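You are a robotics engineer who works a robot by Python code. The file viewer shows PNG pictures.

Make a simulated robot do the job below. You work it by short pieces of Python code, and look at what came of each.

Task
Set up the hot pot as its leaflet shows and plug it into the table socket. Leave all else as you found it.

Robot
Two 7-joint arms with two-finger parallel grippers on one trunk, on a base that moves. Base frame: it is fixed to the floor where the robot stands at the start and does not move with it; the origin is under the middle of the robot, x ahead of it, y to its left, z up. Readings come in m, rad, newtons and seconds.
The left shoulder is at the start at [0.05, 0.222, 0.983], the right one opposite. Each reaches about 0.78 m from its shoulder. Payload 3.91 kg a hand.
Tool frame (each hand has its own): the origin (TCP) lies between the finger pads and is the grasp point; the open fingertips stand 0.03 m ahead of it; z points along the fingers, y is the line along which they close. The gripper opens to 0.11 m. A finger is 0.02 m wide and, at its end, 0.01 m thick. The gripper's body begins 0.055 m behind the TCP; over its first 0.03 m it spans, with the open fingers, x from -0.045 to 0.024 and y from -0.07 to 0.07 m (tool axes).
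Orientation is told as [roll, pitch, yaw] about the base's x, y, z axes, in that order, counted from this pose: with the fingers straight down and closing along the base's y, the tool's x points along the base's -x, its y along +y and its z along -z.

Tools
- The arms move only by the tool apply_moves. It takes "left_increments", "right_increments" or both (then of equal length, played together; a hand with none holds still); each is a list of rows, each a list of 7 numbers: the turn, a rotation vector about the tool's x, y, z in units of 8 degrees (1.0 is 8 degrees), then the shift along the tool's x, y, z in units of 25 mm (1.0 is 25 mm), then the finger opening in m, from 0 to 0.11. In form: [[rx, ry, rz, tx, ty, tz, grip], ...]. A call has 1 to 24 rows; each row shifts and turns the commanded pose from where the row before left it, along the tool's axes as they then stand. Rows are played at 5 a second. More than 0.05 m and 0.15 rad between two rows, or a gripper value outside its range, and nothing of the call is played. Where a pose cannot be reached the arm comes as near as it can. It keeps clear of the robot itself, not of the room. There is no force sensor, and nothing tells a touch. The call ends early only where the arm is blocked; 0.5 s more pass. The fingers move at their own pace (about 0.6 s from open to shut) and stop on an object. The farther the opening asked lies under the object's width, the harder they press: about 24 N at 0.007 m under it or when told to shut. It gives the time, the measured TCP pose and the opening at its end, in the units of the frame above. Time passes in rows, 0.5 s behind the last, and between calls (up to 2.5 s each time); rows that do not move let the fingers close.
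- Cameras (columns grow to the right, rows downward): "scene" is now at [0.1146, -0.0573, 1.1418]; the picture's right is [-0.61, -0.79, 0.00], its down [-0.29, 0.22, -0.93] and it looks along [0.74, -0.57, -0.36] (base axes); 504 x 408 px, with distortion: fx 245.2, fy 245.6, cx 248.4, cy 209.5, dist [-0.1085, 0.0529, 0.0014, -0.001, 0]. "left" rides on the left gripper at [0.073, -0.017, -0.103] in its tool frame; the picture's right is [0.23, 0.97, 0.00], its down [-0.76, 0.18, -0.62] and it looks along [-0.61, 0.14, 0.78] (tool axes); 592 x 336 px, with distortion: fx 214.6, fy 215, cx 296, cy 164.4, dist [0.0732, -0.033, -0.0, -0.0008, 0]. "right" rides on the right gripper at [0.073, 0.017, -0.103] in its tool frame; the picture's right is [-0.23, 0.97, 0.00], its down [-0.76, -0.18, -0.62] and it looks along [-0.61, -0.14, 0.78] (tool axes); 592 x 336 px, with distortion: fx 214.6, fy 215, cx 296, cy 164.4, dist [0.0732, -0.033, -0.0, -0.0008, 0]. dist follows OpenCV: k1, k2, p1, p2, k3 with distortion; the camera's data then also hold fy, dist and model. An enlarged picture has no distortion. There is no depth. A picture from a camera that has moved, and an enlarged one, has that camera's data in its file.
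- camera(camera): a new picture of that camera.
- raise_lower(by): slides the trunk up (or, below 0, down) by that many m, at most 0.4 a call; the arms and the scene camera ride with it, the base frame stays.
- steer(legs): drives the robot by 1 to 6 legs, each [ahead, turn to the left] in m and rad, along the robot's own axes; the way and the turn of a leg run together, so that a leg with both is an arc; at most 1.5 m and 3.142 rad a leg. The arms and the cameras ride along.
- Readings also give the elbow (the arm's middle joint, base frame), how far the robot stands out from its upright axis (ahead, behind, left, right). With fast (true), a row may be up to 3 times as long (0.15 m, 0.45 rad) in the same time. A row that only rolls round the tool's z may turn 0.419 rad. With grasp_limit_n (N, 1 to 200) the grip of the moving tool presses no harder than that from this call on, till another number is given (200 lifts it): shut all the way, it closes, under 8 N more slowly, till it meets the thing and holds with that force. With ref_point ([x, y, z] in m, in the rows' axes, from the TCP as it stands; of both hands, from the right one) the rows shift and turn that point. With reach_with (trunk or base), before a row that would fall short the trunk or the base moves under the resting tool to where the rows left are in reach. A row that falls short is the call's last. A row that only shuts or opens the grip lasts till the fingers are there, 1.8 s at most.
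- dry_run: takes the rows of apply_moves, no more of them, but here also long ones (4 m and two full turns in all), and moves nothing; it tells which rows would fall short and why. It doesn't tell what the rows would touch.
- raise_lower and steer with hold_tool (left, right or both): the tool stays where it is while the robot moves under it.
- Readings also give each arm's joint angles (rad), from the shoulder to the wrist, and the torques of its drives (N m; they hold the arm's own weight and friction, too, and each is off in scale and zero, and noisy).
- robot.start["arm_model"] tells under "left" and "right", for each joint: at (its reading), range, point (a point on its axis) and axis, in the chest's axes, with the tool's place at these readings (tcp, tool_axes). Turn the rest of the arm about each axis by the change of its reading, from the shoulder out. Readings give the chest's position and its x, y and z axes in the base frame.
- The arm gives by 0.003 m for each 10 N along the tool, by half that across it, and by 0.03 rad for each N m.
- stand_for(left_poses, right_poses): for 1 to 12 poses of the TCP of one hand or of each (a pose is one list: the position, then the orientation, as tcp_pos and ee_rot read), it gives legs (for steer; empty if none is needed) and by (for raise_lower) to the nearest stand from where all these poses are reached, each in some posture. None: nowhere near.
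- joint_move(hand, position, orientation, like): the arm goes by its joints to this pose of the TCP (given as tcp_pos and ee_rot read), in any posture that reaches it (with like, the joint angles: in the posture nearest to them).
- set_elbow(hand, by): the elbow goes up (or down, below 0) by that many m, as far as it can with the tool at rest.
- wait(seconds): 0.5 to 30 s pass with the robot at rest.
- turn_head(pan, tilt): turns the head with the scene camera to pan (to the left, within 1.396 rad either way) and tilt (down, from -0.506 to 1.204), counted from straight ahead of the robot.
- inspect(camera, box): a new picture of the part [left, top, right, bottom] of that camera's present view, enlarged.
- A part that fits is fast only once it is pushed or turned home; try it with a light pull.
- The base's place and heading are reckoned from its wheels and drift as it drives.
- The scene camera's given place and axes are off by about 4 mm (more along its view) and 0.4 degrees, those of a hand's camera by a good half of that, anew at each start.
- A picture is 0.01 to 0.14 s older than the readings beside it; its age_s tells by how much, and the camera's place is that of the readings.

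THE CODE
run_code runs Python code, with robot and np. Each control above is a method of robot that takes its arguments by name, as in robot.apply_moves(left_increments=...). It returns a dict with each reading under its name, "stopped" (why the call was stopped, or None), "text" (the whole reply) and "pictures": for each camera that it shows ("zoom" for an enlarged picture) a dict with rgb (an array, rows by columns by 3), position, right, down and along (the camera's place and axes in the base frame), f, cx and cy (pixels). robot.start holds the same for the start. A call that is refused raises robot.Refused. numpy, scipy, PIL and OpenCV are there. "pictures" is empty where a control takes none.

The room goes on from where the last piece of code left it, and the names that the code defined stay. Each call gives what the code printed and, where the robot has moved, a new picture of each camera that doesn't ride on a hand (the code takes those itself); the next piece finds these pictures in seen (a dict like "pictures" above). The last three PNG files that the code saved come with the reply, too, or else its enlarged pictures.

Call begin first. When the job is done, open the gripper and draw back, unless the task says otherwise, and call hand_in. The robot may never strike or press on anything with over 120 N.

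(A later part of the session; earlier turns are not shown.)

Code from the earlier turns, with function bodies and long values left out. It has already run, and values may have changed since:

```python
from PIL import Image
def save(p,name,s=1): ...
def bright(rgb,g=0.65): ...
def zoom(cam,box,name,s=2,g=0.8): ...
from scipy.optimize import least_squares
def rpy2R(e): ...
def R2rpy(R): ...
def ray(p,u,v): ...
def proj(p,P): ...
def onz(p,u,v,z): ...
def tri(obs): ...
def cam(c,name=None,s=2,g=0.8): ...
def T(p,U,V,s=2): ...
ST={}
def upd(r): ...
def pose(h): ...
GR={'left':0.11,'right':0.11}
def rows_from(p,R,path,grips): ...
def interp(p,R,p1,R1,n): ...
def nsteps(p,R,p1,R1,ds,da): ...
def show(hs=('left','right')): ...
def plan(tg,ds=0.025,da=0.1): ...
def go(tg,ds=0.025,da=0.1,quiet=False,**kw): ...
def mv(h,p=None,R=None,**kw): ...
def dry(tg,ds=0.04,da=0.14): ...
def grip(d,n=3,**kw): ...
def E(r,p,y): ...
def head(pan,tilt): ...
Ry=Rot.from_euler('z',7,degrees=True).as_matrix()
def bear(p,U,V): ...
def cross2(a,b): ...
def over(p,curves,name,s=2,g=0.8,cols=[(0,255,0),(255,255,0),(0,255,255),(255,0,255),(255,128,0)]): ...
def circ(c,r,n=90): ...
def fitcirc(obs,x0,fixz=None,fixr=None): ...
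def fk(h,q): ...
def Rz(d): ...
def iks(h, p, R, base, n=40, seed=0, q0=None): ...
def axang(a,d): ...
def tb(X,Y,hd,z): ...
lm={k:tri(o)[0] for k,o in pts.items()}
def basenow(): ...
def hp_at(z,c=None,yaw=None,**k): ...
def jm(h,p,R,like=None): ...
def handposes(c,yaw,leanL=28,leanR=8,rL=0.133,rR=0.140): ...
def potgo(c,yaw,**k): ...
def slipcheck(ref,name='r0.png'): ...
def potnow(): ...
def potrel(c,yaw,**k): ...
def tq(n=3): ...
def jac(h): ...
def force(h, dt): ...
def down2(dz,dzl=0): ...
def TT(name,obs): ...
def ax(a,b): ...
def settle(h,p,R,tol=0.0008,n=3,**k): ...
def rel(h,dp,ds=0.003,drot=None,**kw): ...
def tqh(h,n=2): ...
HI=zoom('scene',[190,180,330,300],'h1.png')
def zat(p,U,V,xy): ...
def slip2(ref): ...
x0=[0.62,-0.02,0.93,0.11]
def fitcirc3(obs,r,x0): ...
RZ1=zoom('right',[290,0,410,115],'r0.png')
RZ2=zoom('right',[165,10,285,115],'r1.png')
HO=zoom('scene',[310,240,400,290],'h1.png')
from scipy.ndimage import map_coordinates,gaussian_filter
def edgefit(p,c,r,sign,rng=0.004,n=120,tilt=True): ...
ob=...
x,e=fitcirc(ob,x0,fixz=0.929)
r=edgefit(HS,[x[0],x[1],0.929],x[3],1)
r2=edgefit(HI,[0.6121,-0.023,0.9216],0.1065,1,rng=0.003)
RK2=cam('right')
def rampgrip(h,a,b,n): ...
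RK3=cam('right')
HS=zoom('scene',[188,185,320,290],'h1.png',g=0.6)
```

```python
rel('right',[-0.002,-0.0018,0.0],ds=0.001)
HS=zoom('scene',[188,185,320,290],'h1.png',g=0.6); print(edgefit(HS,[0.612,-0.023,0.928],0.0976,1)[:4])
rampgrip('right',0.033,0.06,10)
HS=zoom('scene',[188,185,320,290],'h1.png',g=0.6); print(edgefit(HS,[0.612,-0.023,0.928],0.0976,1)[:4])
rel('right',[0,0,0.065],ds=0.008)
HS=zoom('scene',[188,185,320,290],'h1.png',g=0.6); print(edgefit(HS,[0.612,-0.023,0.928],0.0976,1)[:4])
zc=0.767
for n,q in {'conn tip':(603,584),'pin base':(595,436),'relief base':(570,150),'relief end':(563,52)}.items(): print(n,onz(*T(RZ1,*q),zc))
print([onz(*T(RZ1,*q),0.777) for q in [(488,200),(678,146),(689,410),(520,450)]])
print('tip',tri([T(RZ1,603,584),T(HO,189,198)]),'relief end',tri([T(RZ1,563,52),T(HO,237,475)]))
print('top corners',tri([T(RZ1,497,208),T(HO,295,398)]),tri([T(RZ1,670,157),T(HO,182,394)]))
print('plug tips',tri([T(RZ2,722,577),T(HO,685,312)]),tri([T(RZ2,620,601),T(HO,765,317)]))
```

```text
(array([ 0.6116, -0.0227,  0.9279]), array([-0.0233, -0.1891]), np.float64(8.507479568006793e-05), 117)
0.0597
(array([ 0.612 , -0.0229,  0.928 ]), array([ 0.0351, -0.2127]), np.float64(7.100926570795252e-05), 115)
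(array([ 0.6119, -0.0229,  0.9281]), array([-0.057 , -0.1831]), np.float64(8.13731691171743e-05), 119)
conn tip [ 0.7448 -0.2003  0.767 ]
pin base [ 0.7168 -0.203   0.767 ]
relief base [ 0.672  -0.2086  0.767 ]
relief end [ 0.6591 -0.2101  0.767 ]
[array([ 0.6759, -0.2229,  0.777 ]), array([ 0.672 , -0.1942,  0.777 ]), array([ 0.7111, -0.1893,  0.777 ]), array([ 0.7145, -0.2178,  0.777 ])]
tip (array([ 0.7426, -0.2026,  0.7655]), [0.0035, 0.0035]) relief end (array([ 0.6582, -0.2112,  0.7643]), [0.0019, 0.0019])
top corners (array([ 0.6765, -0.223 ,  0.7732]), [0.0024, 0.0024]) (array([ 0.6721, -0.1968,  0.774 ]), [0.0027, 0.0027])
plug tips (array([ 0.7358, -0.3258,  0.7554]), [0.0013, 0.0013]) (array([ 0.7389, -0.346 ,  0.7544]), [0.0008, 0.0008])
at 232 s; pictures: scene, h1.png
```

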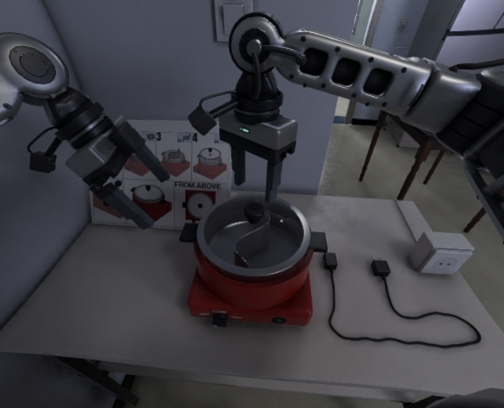

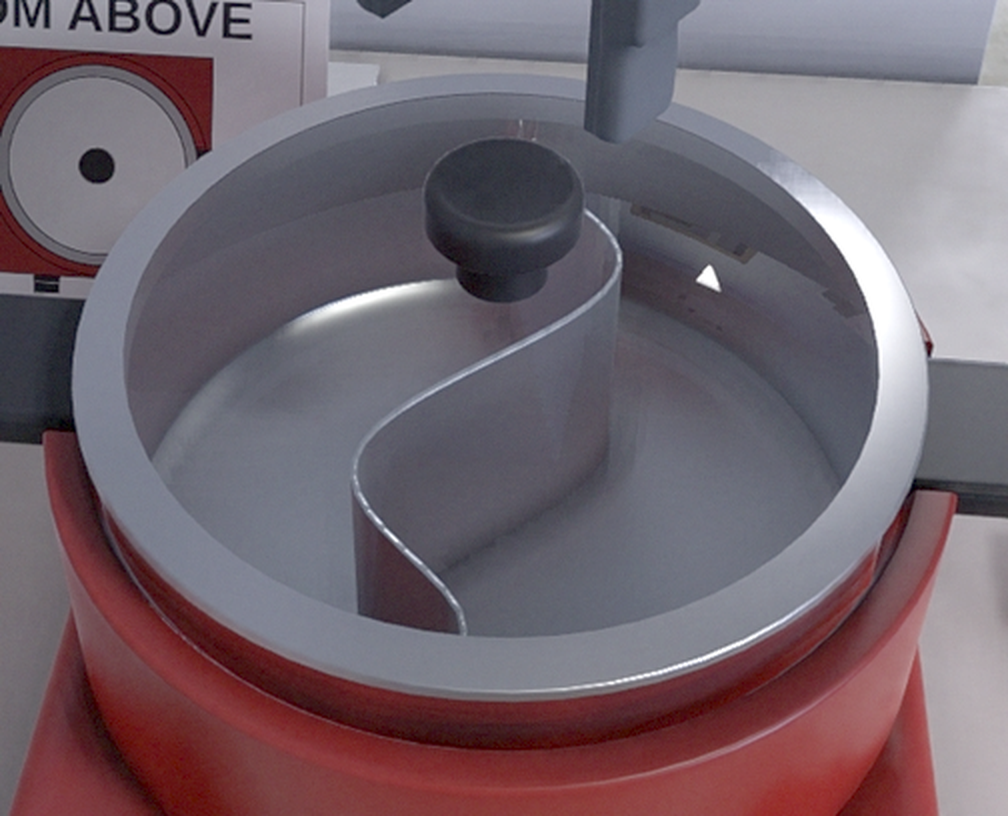

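```python
GR['right']=0.05
mv('right',[0.72,-0.24,1.04],E(0,0,-100),da=0.14,quiet=True)
Rf=E(0,-15,-173.3)
mv('right',[0.73,-0.235,0.98],Rf,da=0.14,quiet=True)
cc=np.array([0.6935,-0.206,0.766])
pg=cc-Rf[:,2]*0.024
print(pg)
mv('right',pg-Rf[:,2]*0.11+[0,-0.01,0],Rf,ds=0.015)
RO=cam('right','r0.png')
HO2=zoom('scene',[270,140,420,290],'h1.png')
```

```text
[ 0.6997 -0.2053  0.7892]
right pos [0.7272, -0.2132, 0.8939] rot [   0.2  -15.2 -173.4] w 0.0505 elb [0.5869, -0.4201, 1.1221] 
   q [1.372, 1.141, -1.527, 1.466, -1.452, 1.614, 0.789] tq [10.77, 2.26, 5.87, 0.67, 0.12, 0.09, -0.02]
base [0.1614, -0.1193, 0.591] chest [0.1618, -0.1222, 1.1487] out [0.557, 0.293, 0.375, 0.542] t 238.9
at 239 s; pictures: scene, r0.png, h1.png
```

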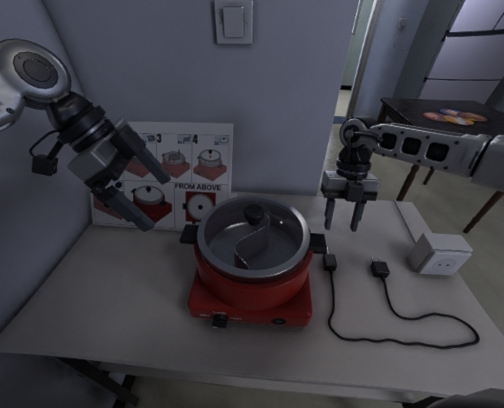

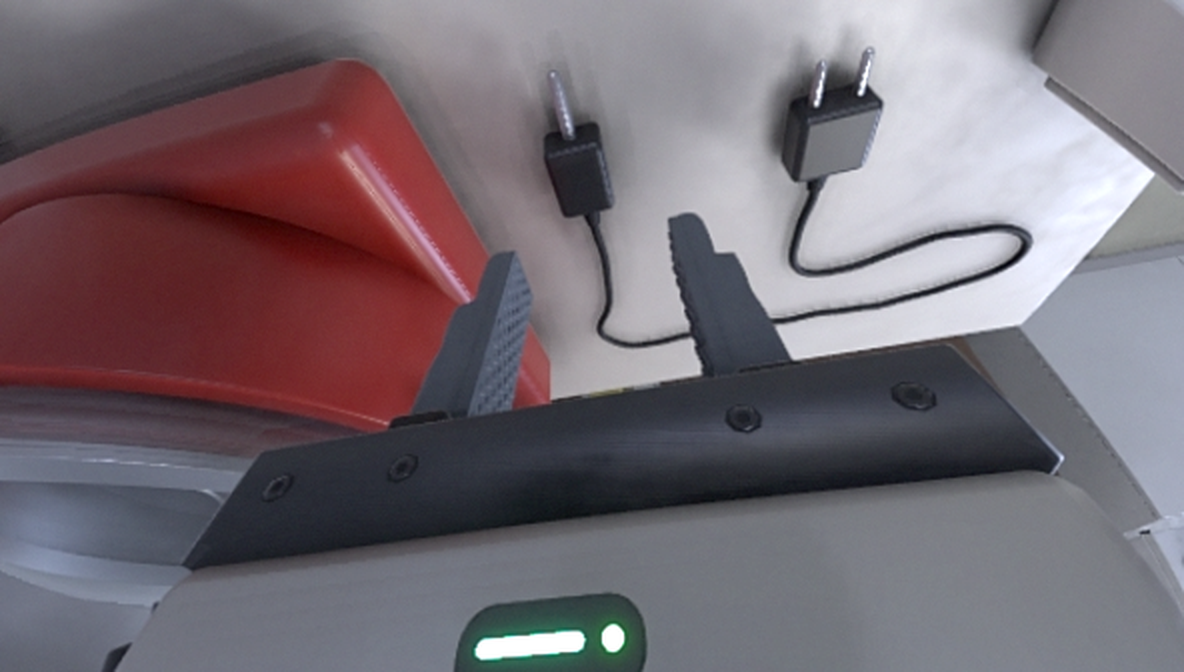

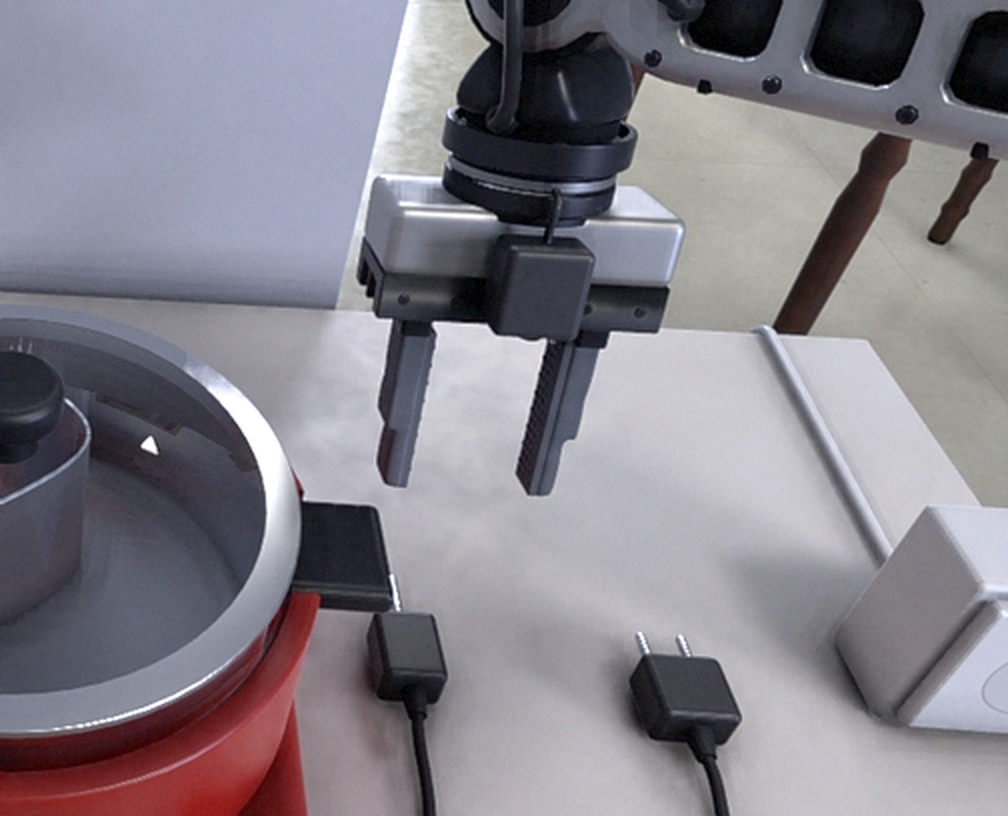

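```python
tip=TT('tip',[T(RZ1,603,582),T(RO,553,71)])
TT('relief end',[T(RZ1,563,52),T(RO,595,224)])
TT('plug tip L',[T(RZ2,722,575),T(RO,822,63)]);TT('plug tip R',[T(RZ2,620,599),T(RO,870,49)])
TT('conn top centre',[T(RZ1,594,306),T(RO,581,181)])
TT('plug top centre',[T(RZ2,565,380),T(RO,839,147)])
mv('right',pg-Rf[:,2]*0.05,Rf,ds=0.01,quiet=True); tc0=tqh('right',3)
mv('right',pg,Rf,ds=0.006); print(force('right',tqh('right',3)-tc0))
RP=cam('right','r0.png')
HO2=zoom('scene',[270,170,400,290],'h1.png')
```

```text
tip [ 0.7418 -0.2036  0.7736] [0.0019, 0.0019]
relief end [ 0.6587 -0.2133  0.7749] [0.0019, 0.0019]
plug tip L [ 0.7291 -0.3203  0.7743] [0.0014, 0.0014]
plug tip R [ 0.7316 -0.3393  0.7739] [0.0014, 0.0014]
conn top centre [ 0.6923 -0.2088  0.781 ] [0.0021, 0.0021]
plug top centre [ 0.6933 -0.3349  0.7836] [0.0028, 0.0028]
right pos [0.7013, -0.2047, 0.7905] rot [  -0.3  -15.1 -173.4] w 0.0505 elb [0.5886, -0.4093, 1.0898] 
   q [1.227, 1.089, -1.651, 1.456, -1.484, 1.346, 0.803] tq [8.79, 2.36, 4.79, 0.49, 0.15, -0.06, 0.03]
base [0.1614, -0.1193, 0.591] chest [0.1614, -0.1216, 1.1423] out [0.557, 0.293, 0.375, 0.535] t 244.2
[-2.1704  0.4991 -3.3815]
at 246 s; pictures: scene, r0.png, h1.png
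```

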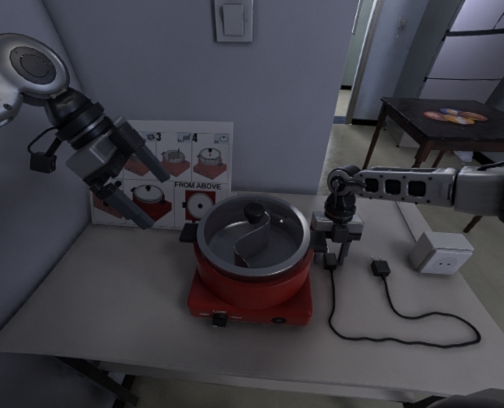

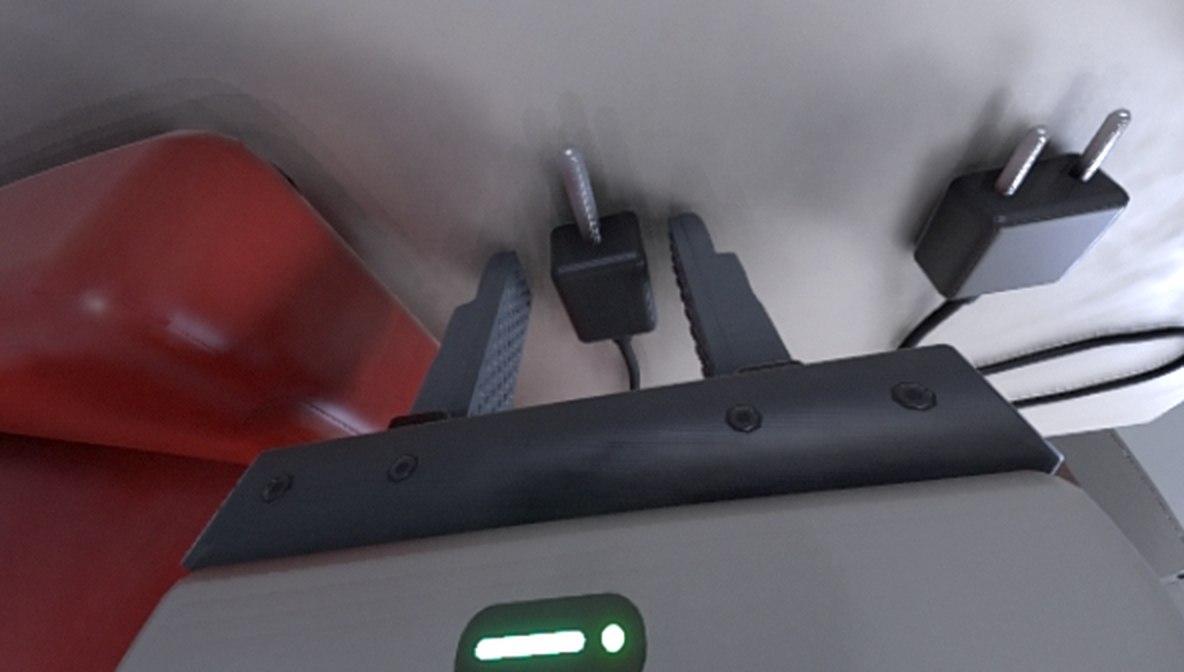

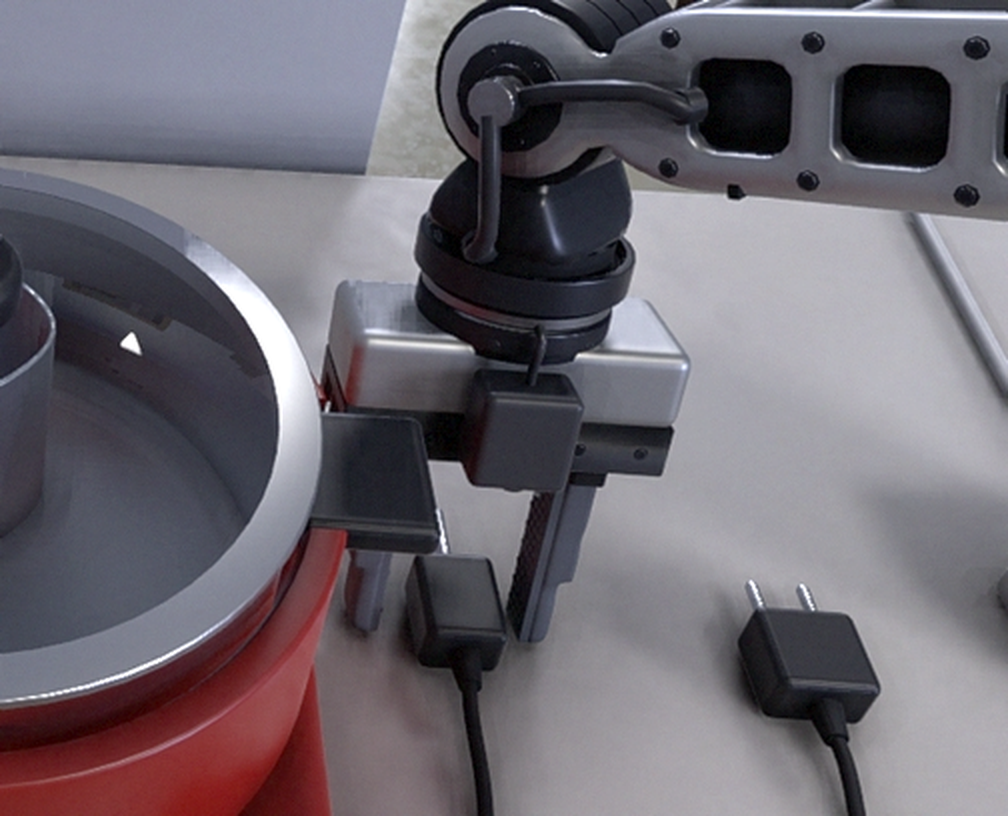

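```python
ta=tqh('right',3); rel('right',[0,-0.002,0.002],ds=0.002); print('after 2mm up',force('right',tqh('right',3)-ta),ST['right_tcp_pos'])
rampgrip('right',0.045,0.02,5); grip({'right':0.0},n=3)
p0c,R0c=pose('right')
rel('right',[0,0,0.008],ds=0.003)
d=Rz(6.5)@[-0.005,-0.046,0]
rel('right',d,ds=0.008)
rel('right',[0,0,-0.005],ds=0.003); ta=tqh('right',2)
for k in range(4):
    rel('right',[0,0,-0.0015],ds=0.002); f=force('right',tqh('right',2)-ta); print(ST['right_tcp_pos'],f)
    if f[2]<-1.5: break
rampgrip('right',0.022,0.05,7)
p,R=pose('right'); mv('right',p-R[:,2]*0.10,ds=0.012)
RQ=cam('right','r0.png')
```

```text
after 2mm up [ 1.6891 -0.4746  2.2967] [0.7013, -0.2066, 0.792]
0.0289
{'right': 0.0289} None
[0.7021, -0.2534, 0.7946] [-0.0416  0.3695 -0.0065]
[0.7004, -0.2537, 0.7922] [ 0.1446  0.2438 -0.2631]
[0.7005, -0.2538, 0.792] [-0.2159  0.7008 -3.0841]
0.0497
right pos [0.7287, -0.2524, 0.8857] rot [  -0.2  -15.1 -173.5] w 0.0499 elb [0.5723, -0.4446, 1.1165] 
   q [1.361, 1.239, -1.538, 1.487, -1.449, 1.595, 0.71] tq [9.64, 1.4, 5.5, 0.01, 0.12, 0.29, -0.08]
base [0.1614, -0.1193, 0.591] chest [0.1616, -0.1215, 1.1423] out [0.557, 0.293, 0.375, 0.552] t 264.3
at 264 s; pictures: scene, r0.png
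```

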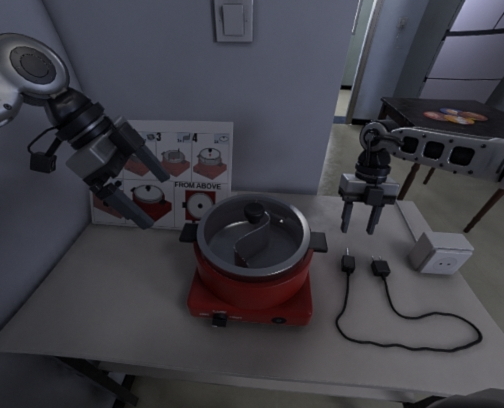

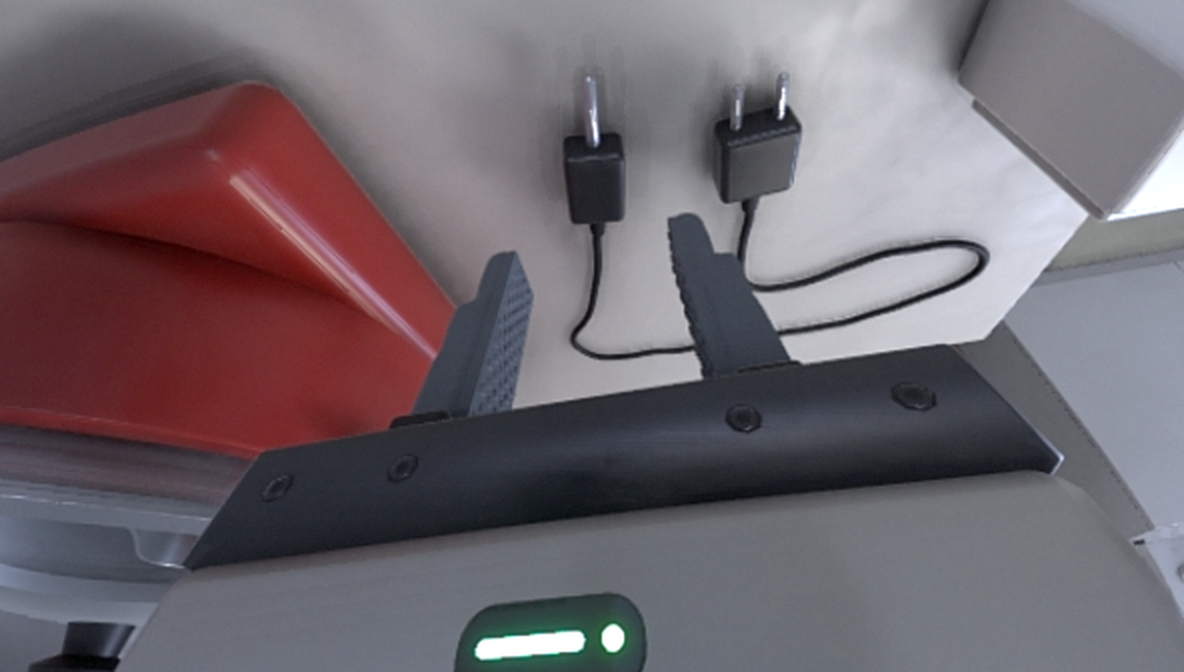

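```python
mv('right',[0.70,-0.28,1.08],E(0,0,-100),da=0.14,quiet=True)
go({'right':([0.62,-0.25,1.10],E(0,-10,10)),'left':([0.52,0.05,1.12],E(0,-25,-30))},da=0.14)
print(Ry.T@ST['left_elbow'])
b=basenow(); tgtb=Ry@[0.125,-0.30,0]; d=tgtb[:2]-np.array(b[:2]); a=np.degrees(np.arctan2(d[1],d[0])); print(a,np.linalg.norm(d))
r=upd(robot.steer(legs=[[0,float(np.radians(a-b[2]))],[float(np.linalg.norm(d)),0],[0,float(np.radians(22-a))]])); print(r['stopped']); show()
head(-0.15,0.8)
```

```text
right pos [0.6191, -0.2534, 1.1006] rot [  0.1 -10.6   9.9] w 0.0499 elb [0.5157, -0.5082, 1.1601] 
   q [1.655, 1.524, -1.093, 2.225, -1.386, 1.93, -2.016] tq [5.52, -1.2, 4.29, -1.92, -0.18, 0.04, -0.01]
left pos [0.5221, 0.0507, 1.1209] rot [ -0.4 -25.  -30.1] w 0.1098 elb [0.2729, 0.3043, 1.2239] 
   q [1.82, 0.307, -1.358, 1.777, 1.702, -1.393, 0.412] tq [11.15, 1.37, 5.14, -1.43, -0.1, 0.44, 0.0]
base [0.1614, -0.1193, 0.591] chest [0.1602, -0.1213, 1.1472] out [0.463, 0.293, 0.35, 0.582] t 270.1
[0.308  0.2688 1.2239]
-89.84752261823546 0.1612307484972018
None
left pos [0.5524, -0.1567, 1.1217] rot [ -0.4 -25.  -36.6] w 0.1098 elb [0.3339, 0.1271, 1.2242] 
   q [1.82, 0.309, -1.358, 1.78, 1.698, -1.393, 0.421] tq [11.52, 0.41, 5.01, -1.33, -0.18, 0.42, 0.06]
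right pos [0.6134, -0.4685, 1.0986] rot [  0.1 -10.5   3.4] w 0.0499 elb [0.4788, -0.7113, 1.1582] 
   q [1.651, 1.524, -1.089, 2.222, -1.384, 1.93, -2.021] tq [4.56, 0.18, 4.61, -1.68, -0.06, -0.05, 0.04]
base [0.175, -0.2832, 0.464] chest [0.1755, -0.2822, 1.148] out [0.462, 0.293, 0.351, 0.582] t 281.1
at 282 s; pictures: scene
```

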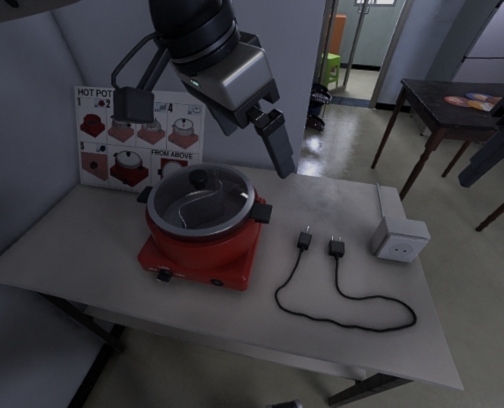

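```python
J1=zoom('scene',[130,215,260,305],'h1.png')
J2=zoom('scene',[285,195,440,280],'h2.png')
```

```text
at 282 s; pictures: h1.png, h2.png
```

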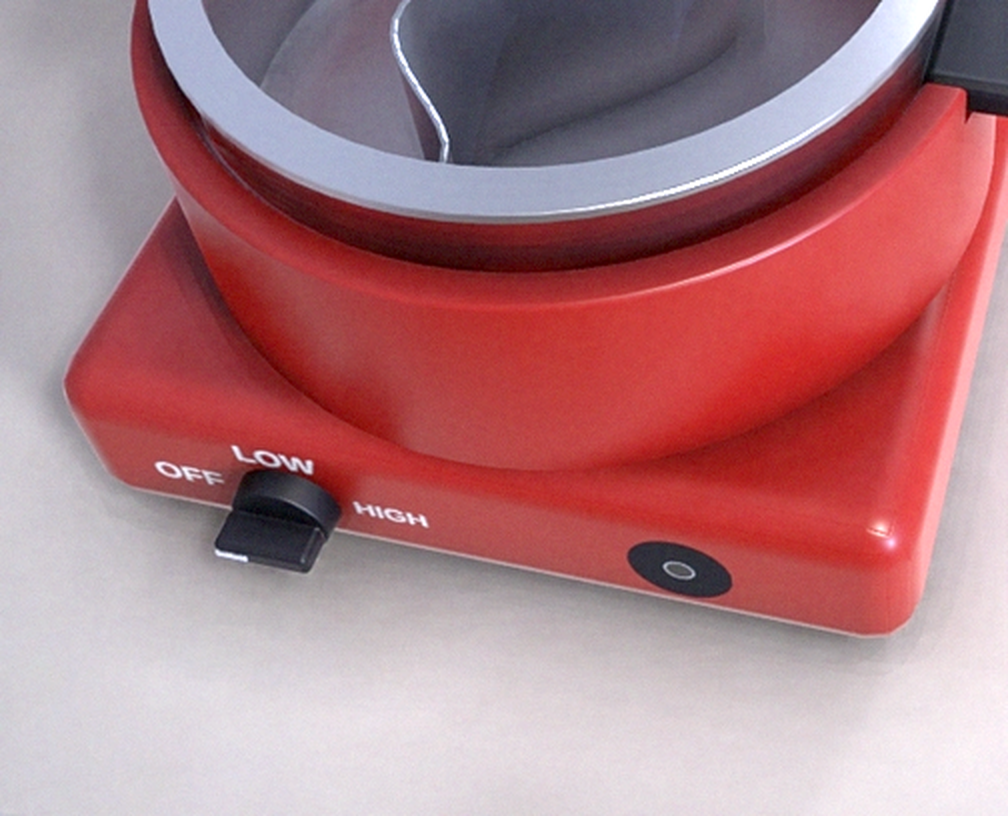

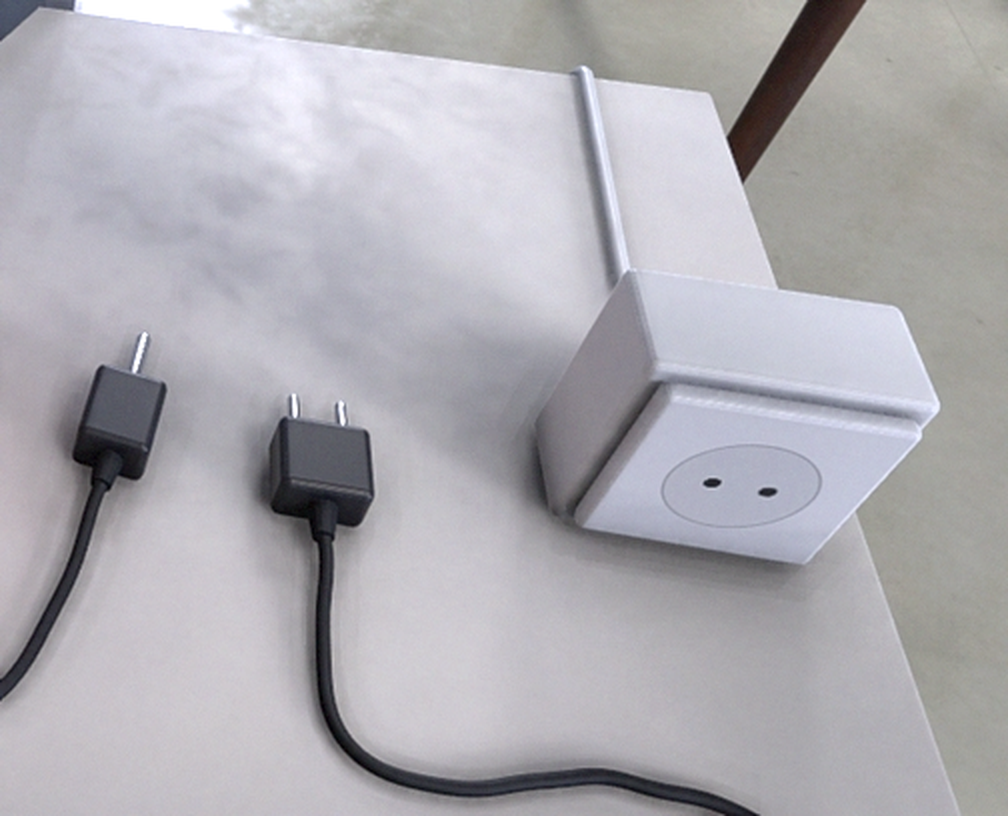

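```python
i0=onz(*T(J1,679,570),0.7942); k0=onz(*T(J1,231,555),0.7924); s1=onz(*T(J2,712,482),0.8063); s2=onz(*T(J2,767,491),0.8063)
ct=onz(*T(J2,144,335),0.768); cr=onz(*T(J2,101,484),0.768)
print(i0,k0,s1,s2,ct,cr)
def yawof(a,b): d=np.array(b)-a; return np.degrees(np.arctan2(d[1],d[0]))
print('drift yaw',yawof(i0,s1)-yawof(lm['inlet'],lm['sockL']),'conn yaw',yawof(cr,ct),'base edge',yawof(onz(*T(J1,140,490),0.765),onz(*T(J1,870,636),0.765))+90)
Rg=E(0,-30,6.5)
GR['right']=0.05
pv=np.array([i0[0]-0.05,i0[1]-0.06,0.90])
mv('left',[0.46,0.0,1.10],E(0,-25,-45))
dry({'right':(pv,Rg)})
dry({'right':([i0[0]-0.03,i0[1],0.81],Rg)})
```

```text
[ 0.503  -0.0985  0.7942] [0.469  0.0234 0.7924] [ 0.6999 -0.4703  0.8063] [ 0.7018 -0.4892  0.8063] [ 0.741  -0.2607  0.768 ] [ 0.6569 -0.2557  0.768 ]
drift yaw -1.130578796106569 conn yaw -3.398958892527341 base edge 6.192882130030782
left pos [0.4613, 0.0008, 1.1007] rot [  0.2 -25.1 -45. ] w 0.1098 elb [0.1907, 0.2253, 1.1747] 
   q [1.677, 0.923, -1.237, 2.08, 1.852, -1.463, -0.035] tq [9.09, -0.75, 4.22, -0.59, -0.15, 0.49, 0.12]
base [0.175, -0.2832, 0.462] chest [0.1755, -0.2824, 1.1478] out [0.451, 0.293, 0.514, 0.582] t 284.3
right hand would fall short: row 4, 5, 6, 7, 8, 9 (row 4: joint 4 at its end (1 is at the shoulder); short by 0.013 m and 0.017 rad; another posture of the arm reaches the last pose; with reach_with the robot looks for a place from which the rows are in reach)
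every row is in reach
at 284 s; pictures: scene
```

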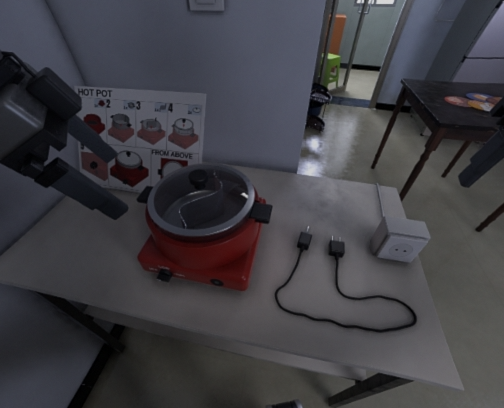

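```python
Rg=E(0,-30,-3)
cc=np.array([0.693,-0.258,0.7715]); pg=cc-Rg[:,2]*0.020
mv('right',[0.66,-0.36,0.98],Rg,quiet=True)
mv('right',pg-Rg[:,2]*0.10+[0,-0.03,0],Rg,ds=0.015)
RR0=zoom('right',[215,30,395,170],'r1.png')
mv('right',pg-Rg[:,2]*0.045,Rg,ds=0.01)
RR1=zoom('right',[215,60,395,190],'r0.png')
J3=zoom('scene',[255,175,365,275],'h1.png')
```

```text
right pos [0.6304, -0.2845, 0.8761] rot [  0.2 -30.   -3.2] w 0.0499 elb [0.5875, -0.562, 1.0668] 
   q [1.164, 0.862, -1.539, 2.203, -2.449, 1.656, -1.279] tq [9.2, 1.91, 5.1, 2.17, -0.38, 0.12, -0.03]
base [0.175, -0.2832, 0.462] chest [0.1736, -0.2819, 1.148] out [0.451, 0.293, 0.514, 0.495] t 288.3
right pos [0.6629, -0.2543, 0.829] rot [ -0.5 -30.   -2.8] w 0.0499 elb [0.591, -0.5314, 1.047] 
   q [1.117, 0.742, -1.58, 1.953, -2.517, 1.532, -1.326] tq [10.85, 0.91, 5.28, 1.42, -0.43, 0.17, 0.07]
base [0.175, -0.2832, 0.462] chest [0.1736, -0.2819, 1.148] out [0.486, 0.293, 0.514, 0.467] t 290.7
at 291 s; pictures: scene, r1.png, r0.png, h1.png
```

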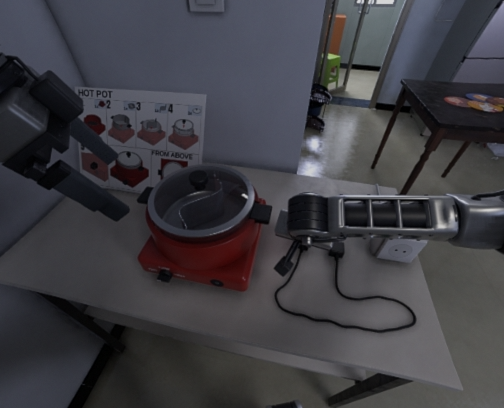

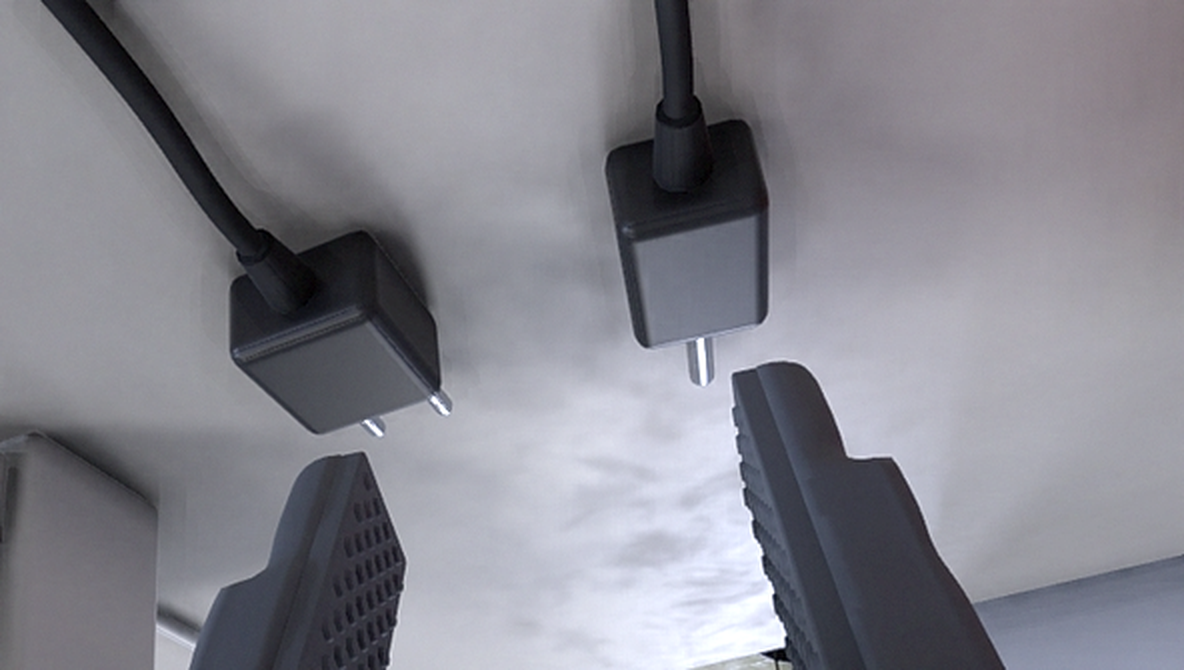

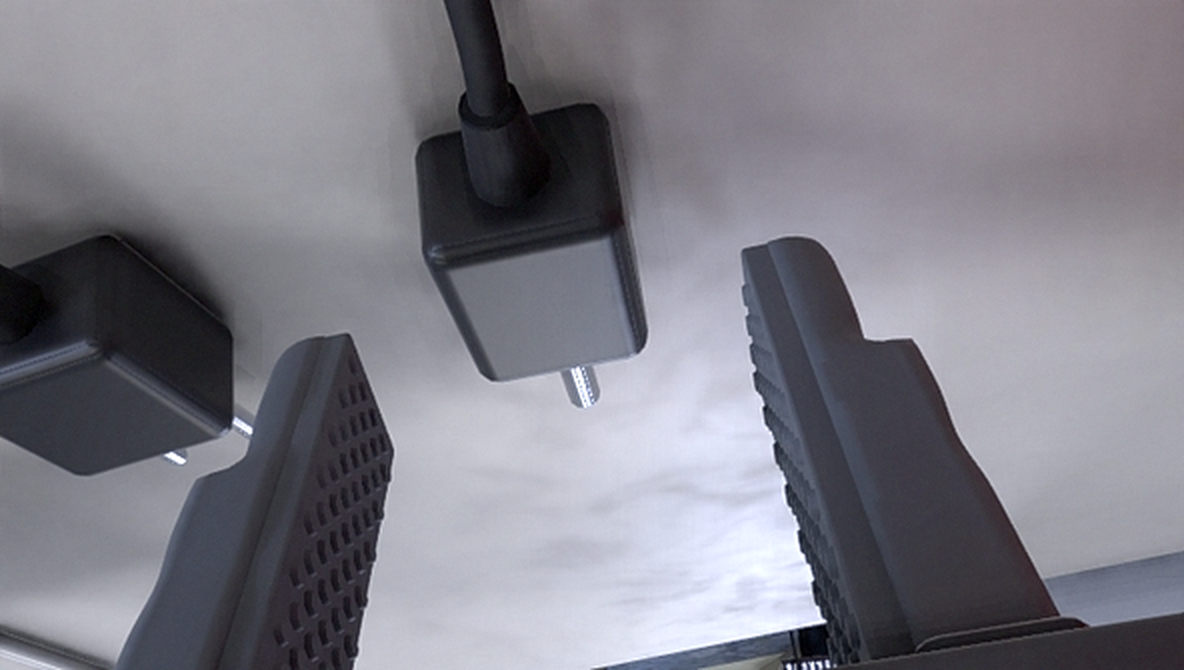

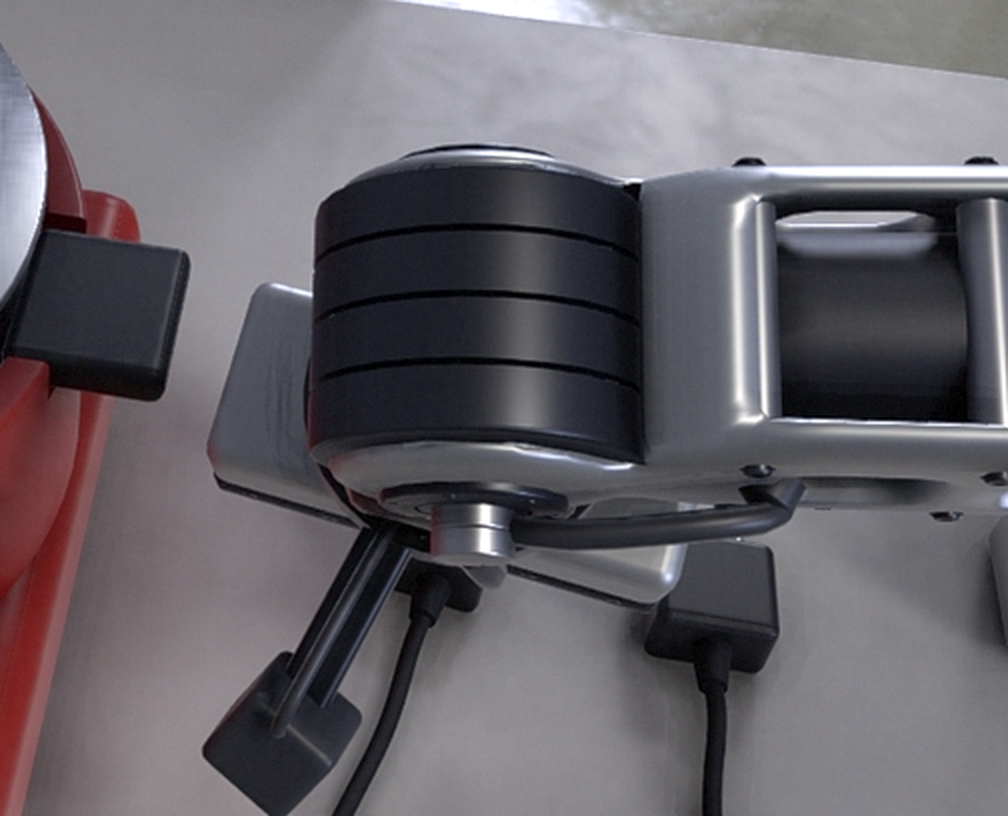

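```python
tip=TT('tip',[T(RR0,702,378),T(RR1,586,398)]); re_=TT('relief end',[T(RR0,679,110),T(RR1,486,106)])
tcn=[TT('top corner',[T(RR0,*a),T(RR1,*b)]) for a,b in [((628,232),(438,257)),((762,203),(615,217)),((762,322),(640,349)),((645,345),(492,378))]]
print(np.mean(tcn,0),yawof(re_,tip))
for z in (0.772,):
    a=onz(*T(RR1,586,398),z); b=onz(*T(RR1,486,106),z); print(a,b,yawof(b,a))
print(np.mean([onz(*T(RR1,*q),0.7825) for q in [(438,257),(615,217),(640,349),(492,378)]],0))
```

```text
tip [ 0.7454 -0.2609  0.7717] [0.0004, 0.0004]
relief end [ 0.6614 -0.2557  0.7725] [0.0002, 0.0002]
top corner [ 0.6792 -0.2694  0.7802] [0.0003, 0.0003]
top corner [ 0.6831 -0.2434  0.7783] [0.0001, 0.0001]
top corner [ 0.716  -0.2459  0.781 ] [0.0001, 0.0001]
top corner [ 0.7135 -0.2719  0.7814] [0.0004, 0.0004]
[ 0.6979 -0.2576  0.7802] -3.535662802585902
[ 0.7454 -0.2607  0.772 ] [ 0.6621 -0.2558  0.772 ] -3.335199381899628
[ 0.6951 -0.2571  0.7825]
at 291 s; pictures: none, as the robot has not moved
```

```python
Rg=E(0,-30,-3.4); pg=np.array([0.682,-0.2585,0.7925])
mv('right',pg+[-0.003,0,0.008],Rg,ds=0.006,quiet=True); ta=tqh('right',2)
mv('right',pg,Rg,ds=0.003); print(force('right',tqh('right',2)-ta))
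RS0=zoom('right',[235,90,375,190],'r1.png')
rampgrip('right',0.045,0.02,6); grip({'right':0.0},n=4)
Gc=pose('right'); print(Gc[0],np.degrees(R2rpy(Gc[1])))
RS1=zoom('right',[235,90,375,190],'r0.png')
```

```text
right pos [0.6812, -0.2586, 0.7943] rot [  0.1 -29.9  -3.6] w 0.0499 elb [0.5867, -0.5316, 1.033] 
   q [1.077, 0.738, -1.592, 1.847, -2.552, 1.429, -1.349] tq [10.44, 1.05, 5.08, 1.85, -0.51, 0.05, -0.03]
base [0.175, -0.2832, 0.462] chest [0.1744, -0.2818, 1.1437] out [0.501, 0.293, 0.513, 0.467] t 294.1
[ 0.1934 -0.0063 -0.3928]
0.0291
{'right': 0.0291} None
[ 0.6809 -0.2588  0.7941] [  0.2865 -30.4814  -3.6669]
at 298 s; pictures: scene, r1.png, r0.png
```

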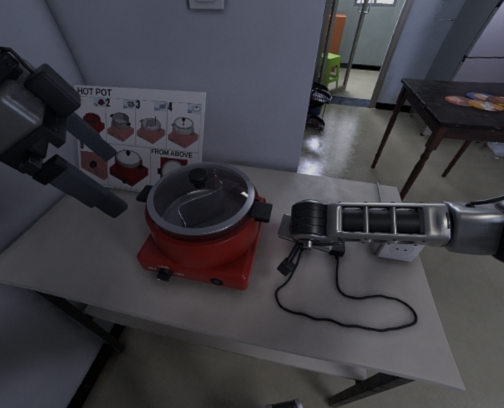

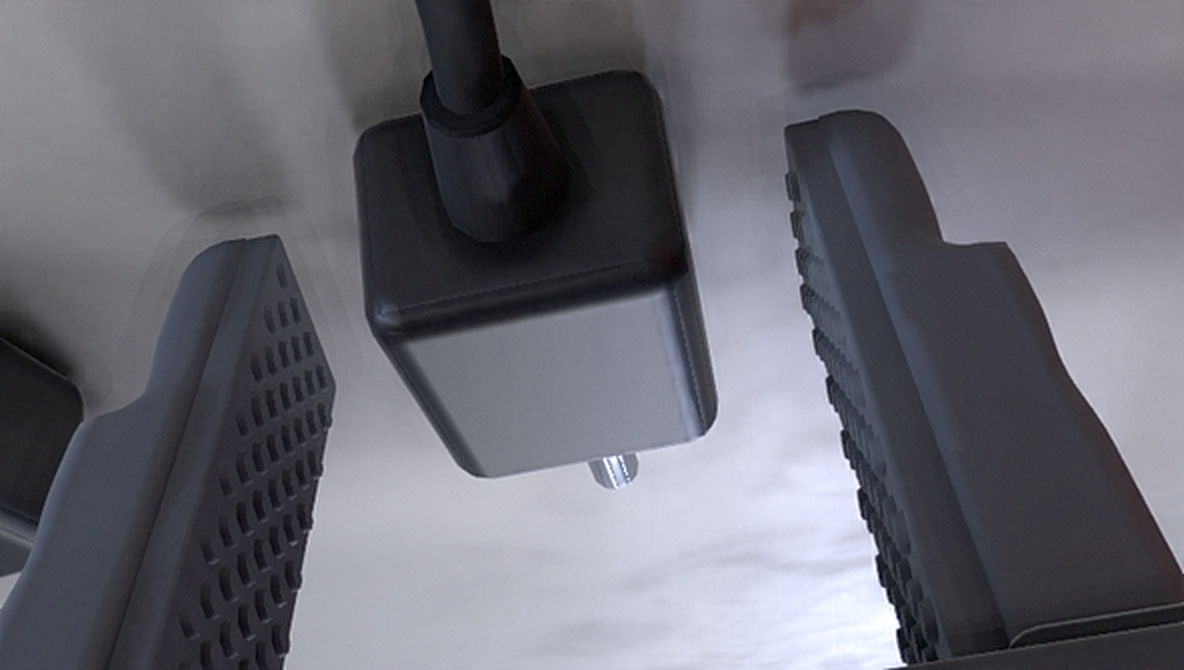

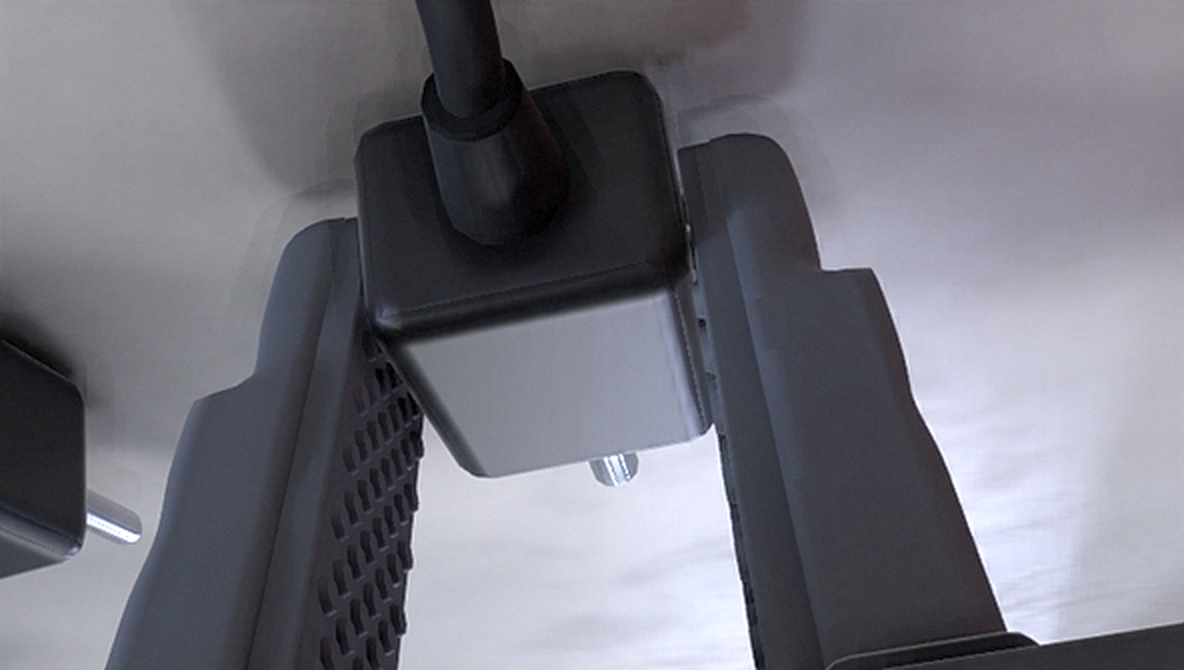

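```python
tipT=Gc[1].T@(np.array([0.7454,-0.2609,0.7717])-Gc[0]); axT=Gc[1].T@(Rz(-3.5)@[1,0,0]); print(tipT,axT)
rel('right',[-0.01,-0.003,0.045],ds=0.006)
RS2=zoom('right',[235,90,375,190],'r0.png')
r=upd(robot.steer(legs=[[-0.09,0]])); print(r['stopped']); show()
head(0.1,0.75)
```

```text
[-0.0442  0.0018  0.052 ] [-0.8618  0.0004  0.5073]
None
left pos [0.3802, -0.0405, 1.1002] rot [  0.2 -24.9 -45. ] w 0.1098 elb [0.1131, 0.1844, 1.1738] 
   q [1.684, 0.918, -1.234, 2.075, 1.859, -1.47, -0.031] tq [9.52, -0.87, 4.5, -1.02, -0.05, 0.44, 0.07]
right pos [0.5922, -0.3028, 0.8387] rot [  0.2 -30.3  -3.7] w 0.0291 elb [0.5099, -0.5806, 1.0512] 
   q [1.141, 0.782, -1.552, 1.972, -2.484, 1.534, -1.351] tq [11.21, 1.21, 5.39, 1.92, -0.49, 0.12, 0.01]
base [0.0968, -0.3242, 0.466] chest [0.0947, -0.323, 1.1443] out [0.486, 0.293, 0.513, 0.476] t 301.3
at 302 s; pictures: scene, r0.png
```

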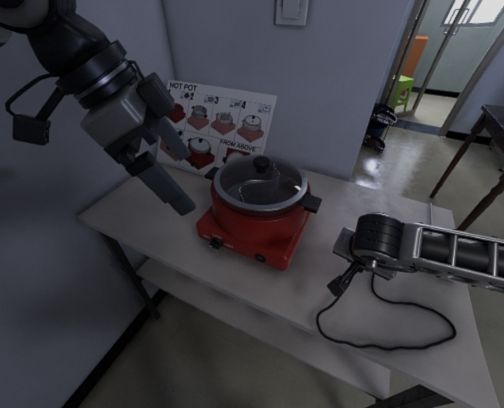

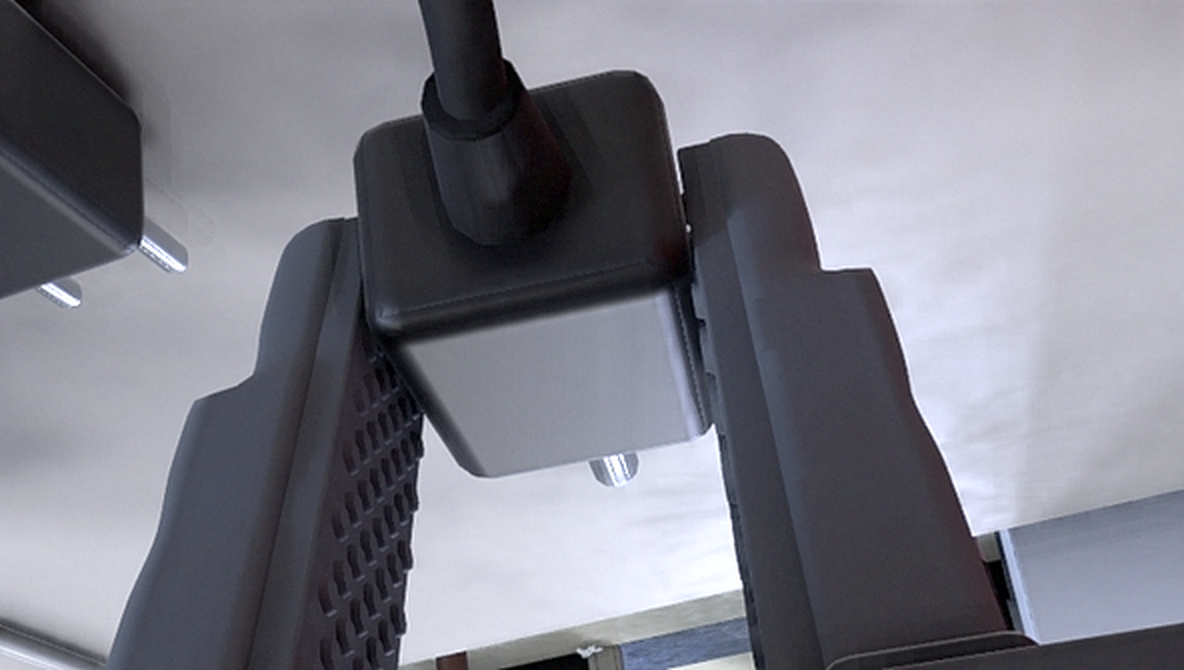

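```python
def lookpose(h,C,target,off=12):
    d=np.array(target)-C; az=np.degrees(np.arctan2(d[1],d[0])); el=np.degrees(np.arcsin(-d[2]/np.linalg.norm(d)))
    R=E(0,-(90-el-off),az); return np.array(C)-R@[0.073,-0.017 if h=='left' else 0.017,-0.103],R
GR['left']=0.02
inl=np.array([0.506,-0.0995,0.797])
pL,RL_=lookpose('left',np.array([0.345,0.16,0.89]),inl-[0.02,0,0]); print(pL,np.degrees(R2rpy(RL_)))
dry({'left':(pL,RL_)})
mv('left',pL+[-0.02,0,0.08],RL_,quiet=True); mv('left',pL,RL_,ds=0.015)
byaw=6.3
def tippose(tipw,yaw,pitch=0):
    R=Rz(yaw)@axang([0,1,0],pitch)@Rz(3.5)@Gc[1]; return np.array(tipw)-R@tipT,R
ex=Rz(byaw)@[1,0,0]; ey=Rz(byaw)@[0,1,0]
P1=tippose(inl-0.03*ex-0.12*ey+[0,0,0.05],byaw); P2=tippose(inl-0.04*ex+[0,0,0.0],byaw)
dry({'right':P1}); dry({'right':P2})
mv('right',*P1,ds=0.012)
```

```text
[0.4199 0.0578 0.9029] [  0.     -60.5208 -61.4824]
every row is in reach
left pos [0.4213, 0.0589, 0.9036] rot [ -0.1 -60.6 -61.5] w 0.0206 elb [0.061, 0.1824, 1.0486] 
   q [0.946, 1.016, -1.169, 1.506, 2.335, -1.073, -1.473] tq [9.66, 4.7, 5.1, 2.55, 0.63, 0.18, 0.03]
base [0.0963, -0.3245, 0.466] chest [0.0946, -0.3218, 1.1434] out [0.518, 0.293, 0.532, 0.477] t 306.7
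every row is in reach
every row is in reach
right pos [0.425, -0.2322, 0.8714] rot [  0.3 -30.7   5.8] w 0.0291 elb [0.522, -0.4547, 1.0699] 
   q [1.319, 0.361, -1.796, 2.232, -2.365, 1.815, -0.897] tq [9.98, -0.15, 5.11, 1.43, -0.38, 0.3, -0.01]
base [0.0963, -0.3245, 0.466] chest [0.0942, -0.3215, 1.1442] out [0.517, 0.293, 0.532, 0.372] t 310.7
at 311 s; pictures: scene
```

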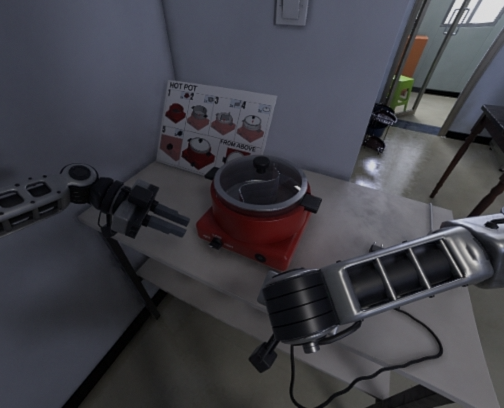

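```python
RT0=cam('right','r1.png')
mv('right',*tippose(inl-0.04*ex-0.04*ey+[0,0,0.02],byaw),ds=0.012,quiet=True)
mv('right',*P2,ds=0.008)
RT1=zoom('right',[235,100,375,200],'r0.png')
LT=cam('left')
uv=proj(LT,inl-0.03*ex)[0]; print(uv)
LT1=zoom('left',[uv[0]-70,max(0,uv[1]-40),uv[0]+70,max(0,uv[1]-40)+80],'l0.png')
```

```text
right pos [0.4009, -0.1153, 0.8181] rot [  0.6 -30.7   6.1] w 0.0291 elb [0.4792, -0.3505, 1.0499] 
   q [1.265, -0.024, -1.854, 1.731, -2.36, 1.676, -0.927] tq [10.43, -2.41, 5.67, 1.4, -0.49, 0.22, -0.04]
base [0.0963, -0.3244, 0.466] chest [0.0942, -0.3214, 1.1437] out [0.517, 0.293, 0.532, 0.293] t 314.3
[273.8651  51.1511]
at 315 s; pictures: scene, r1.png, r0.png, l0.png
```

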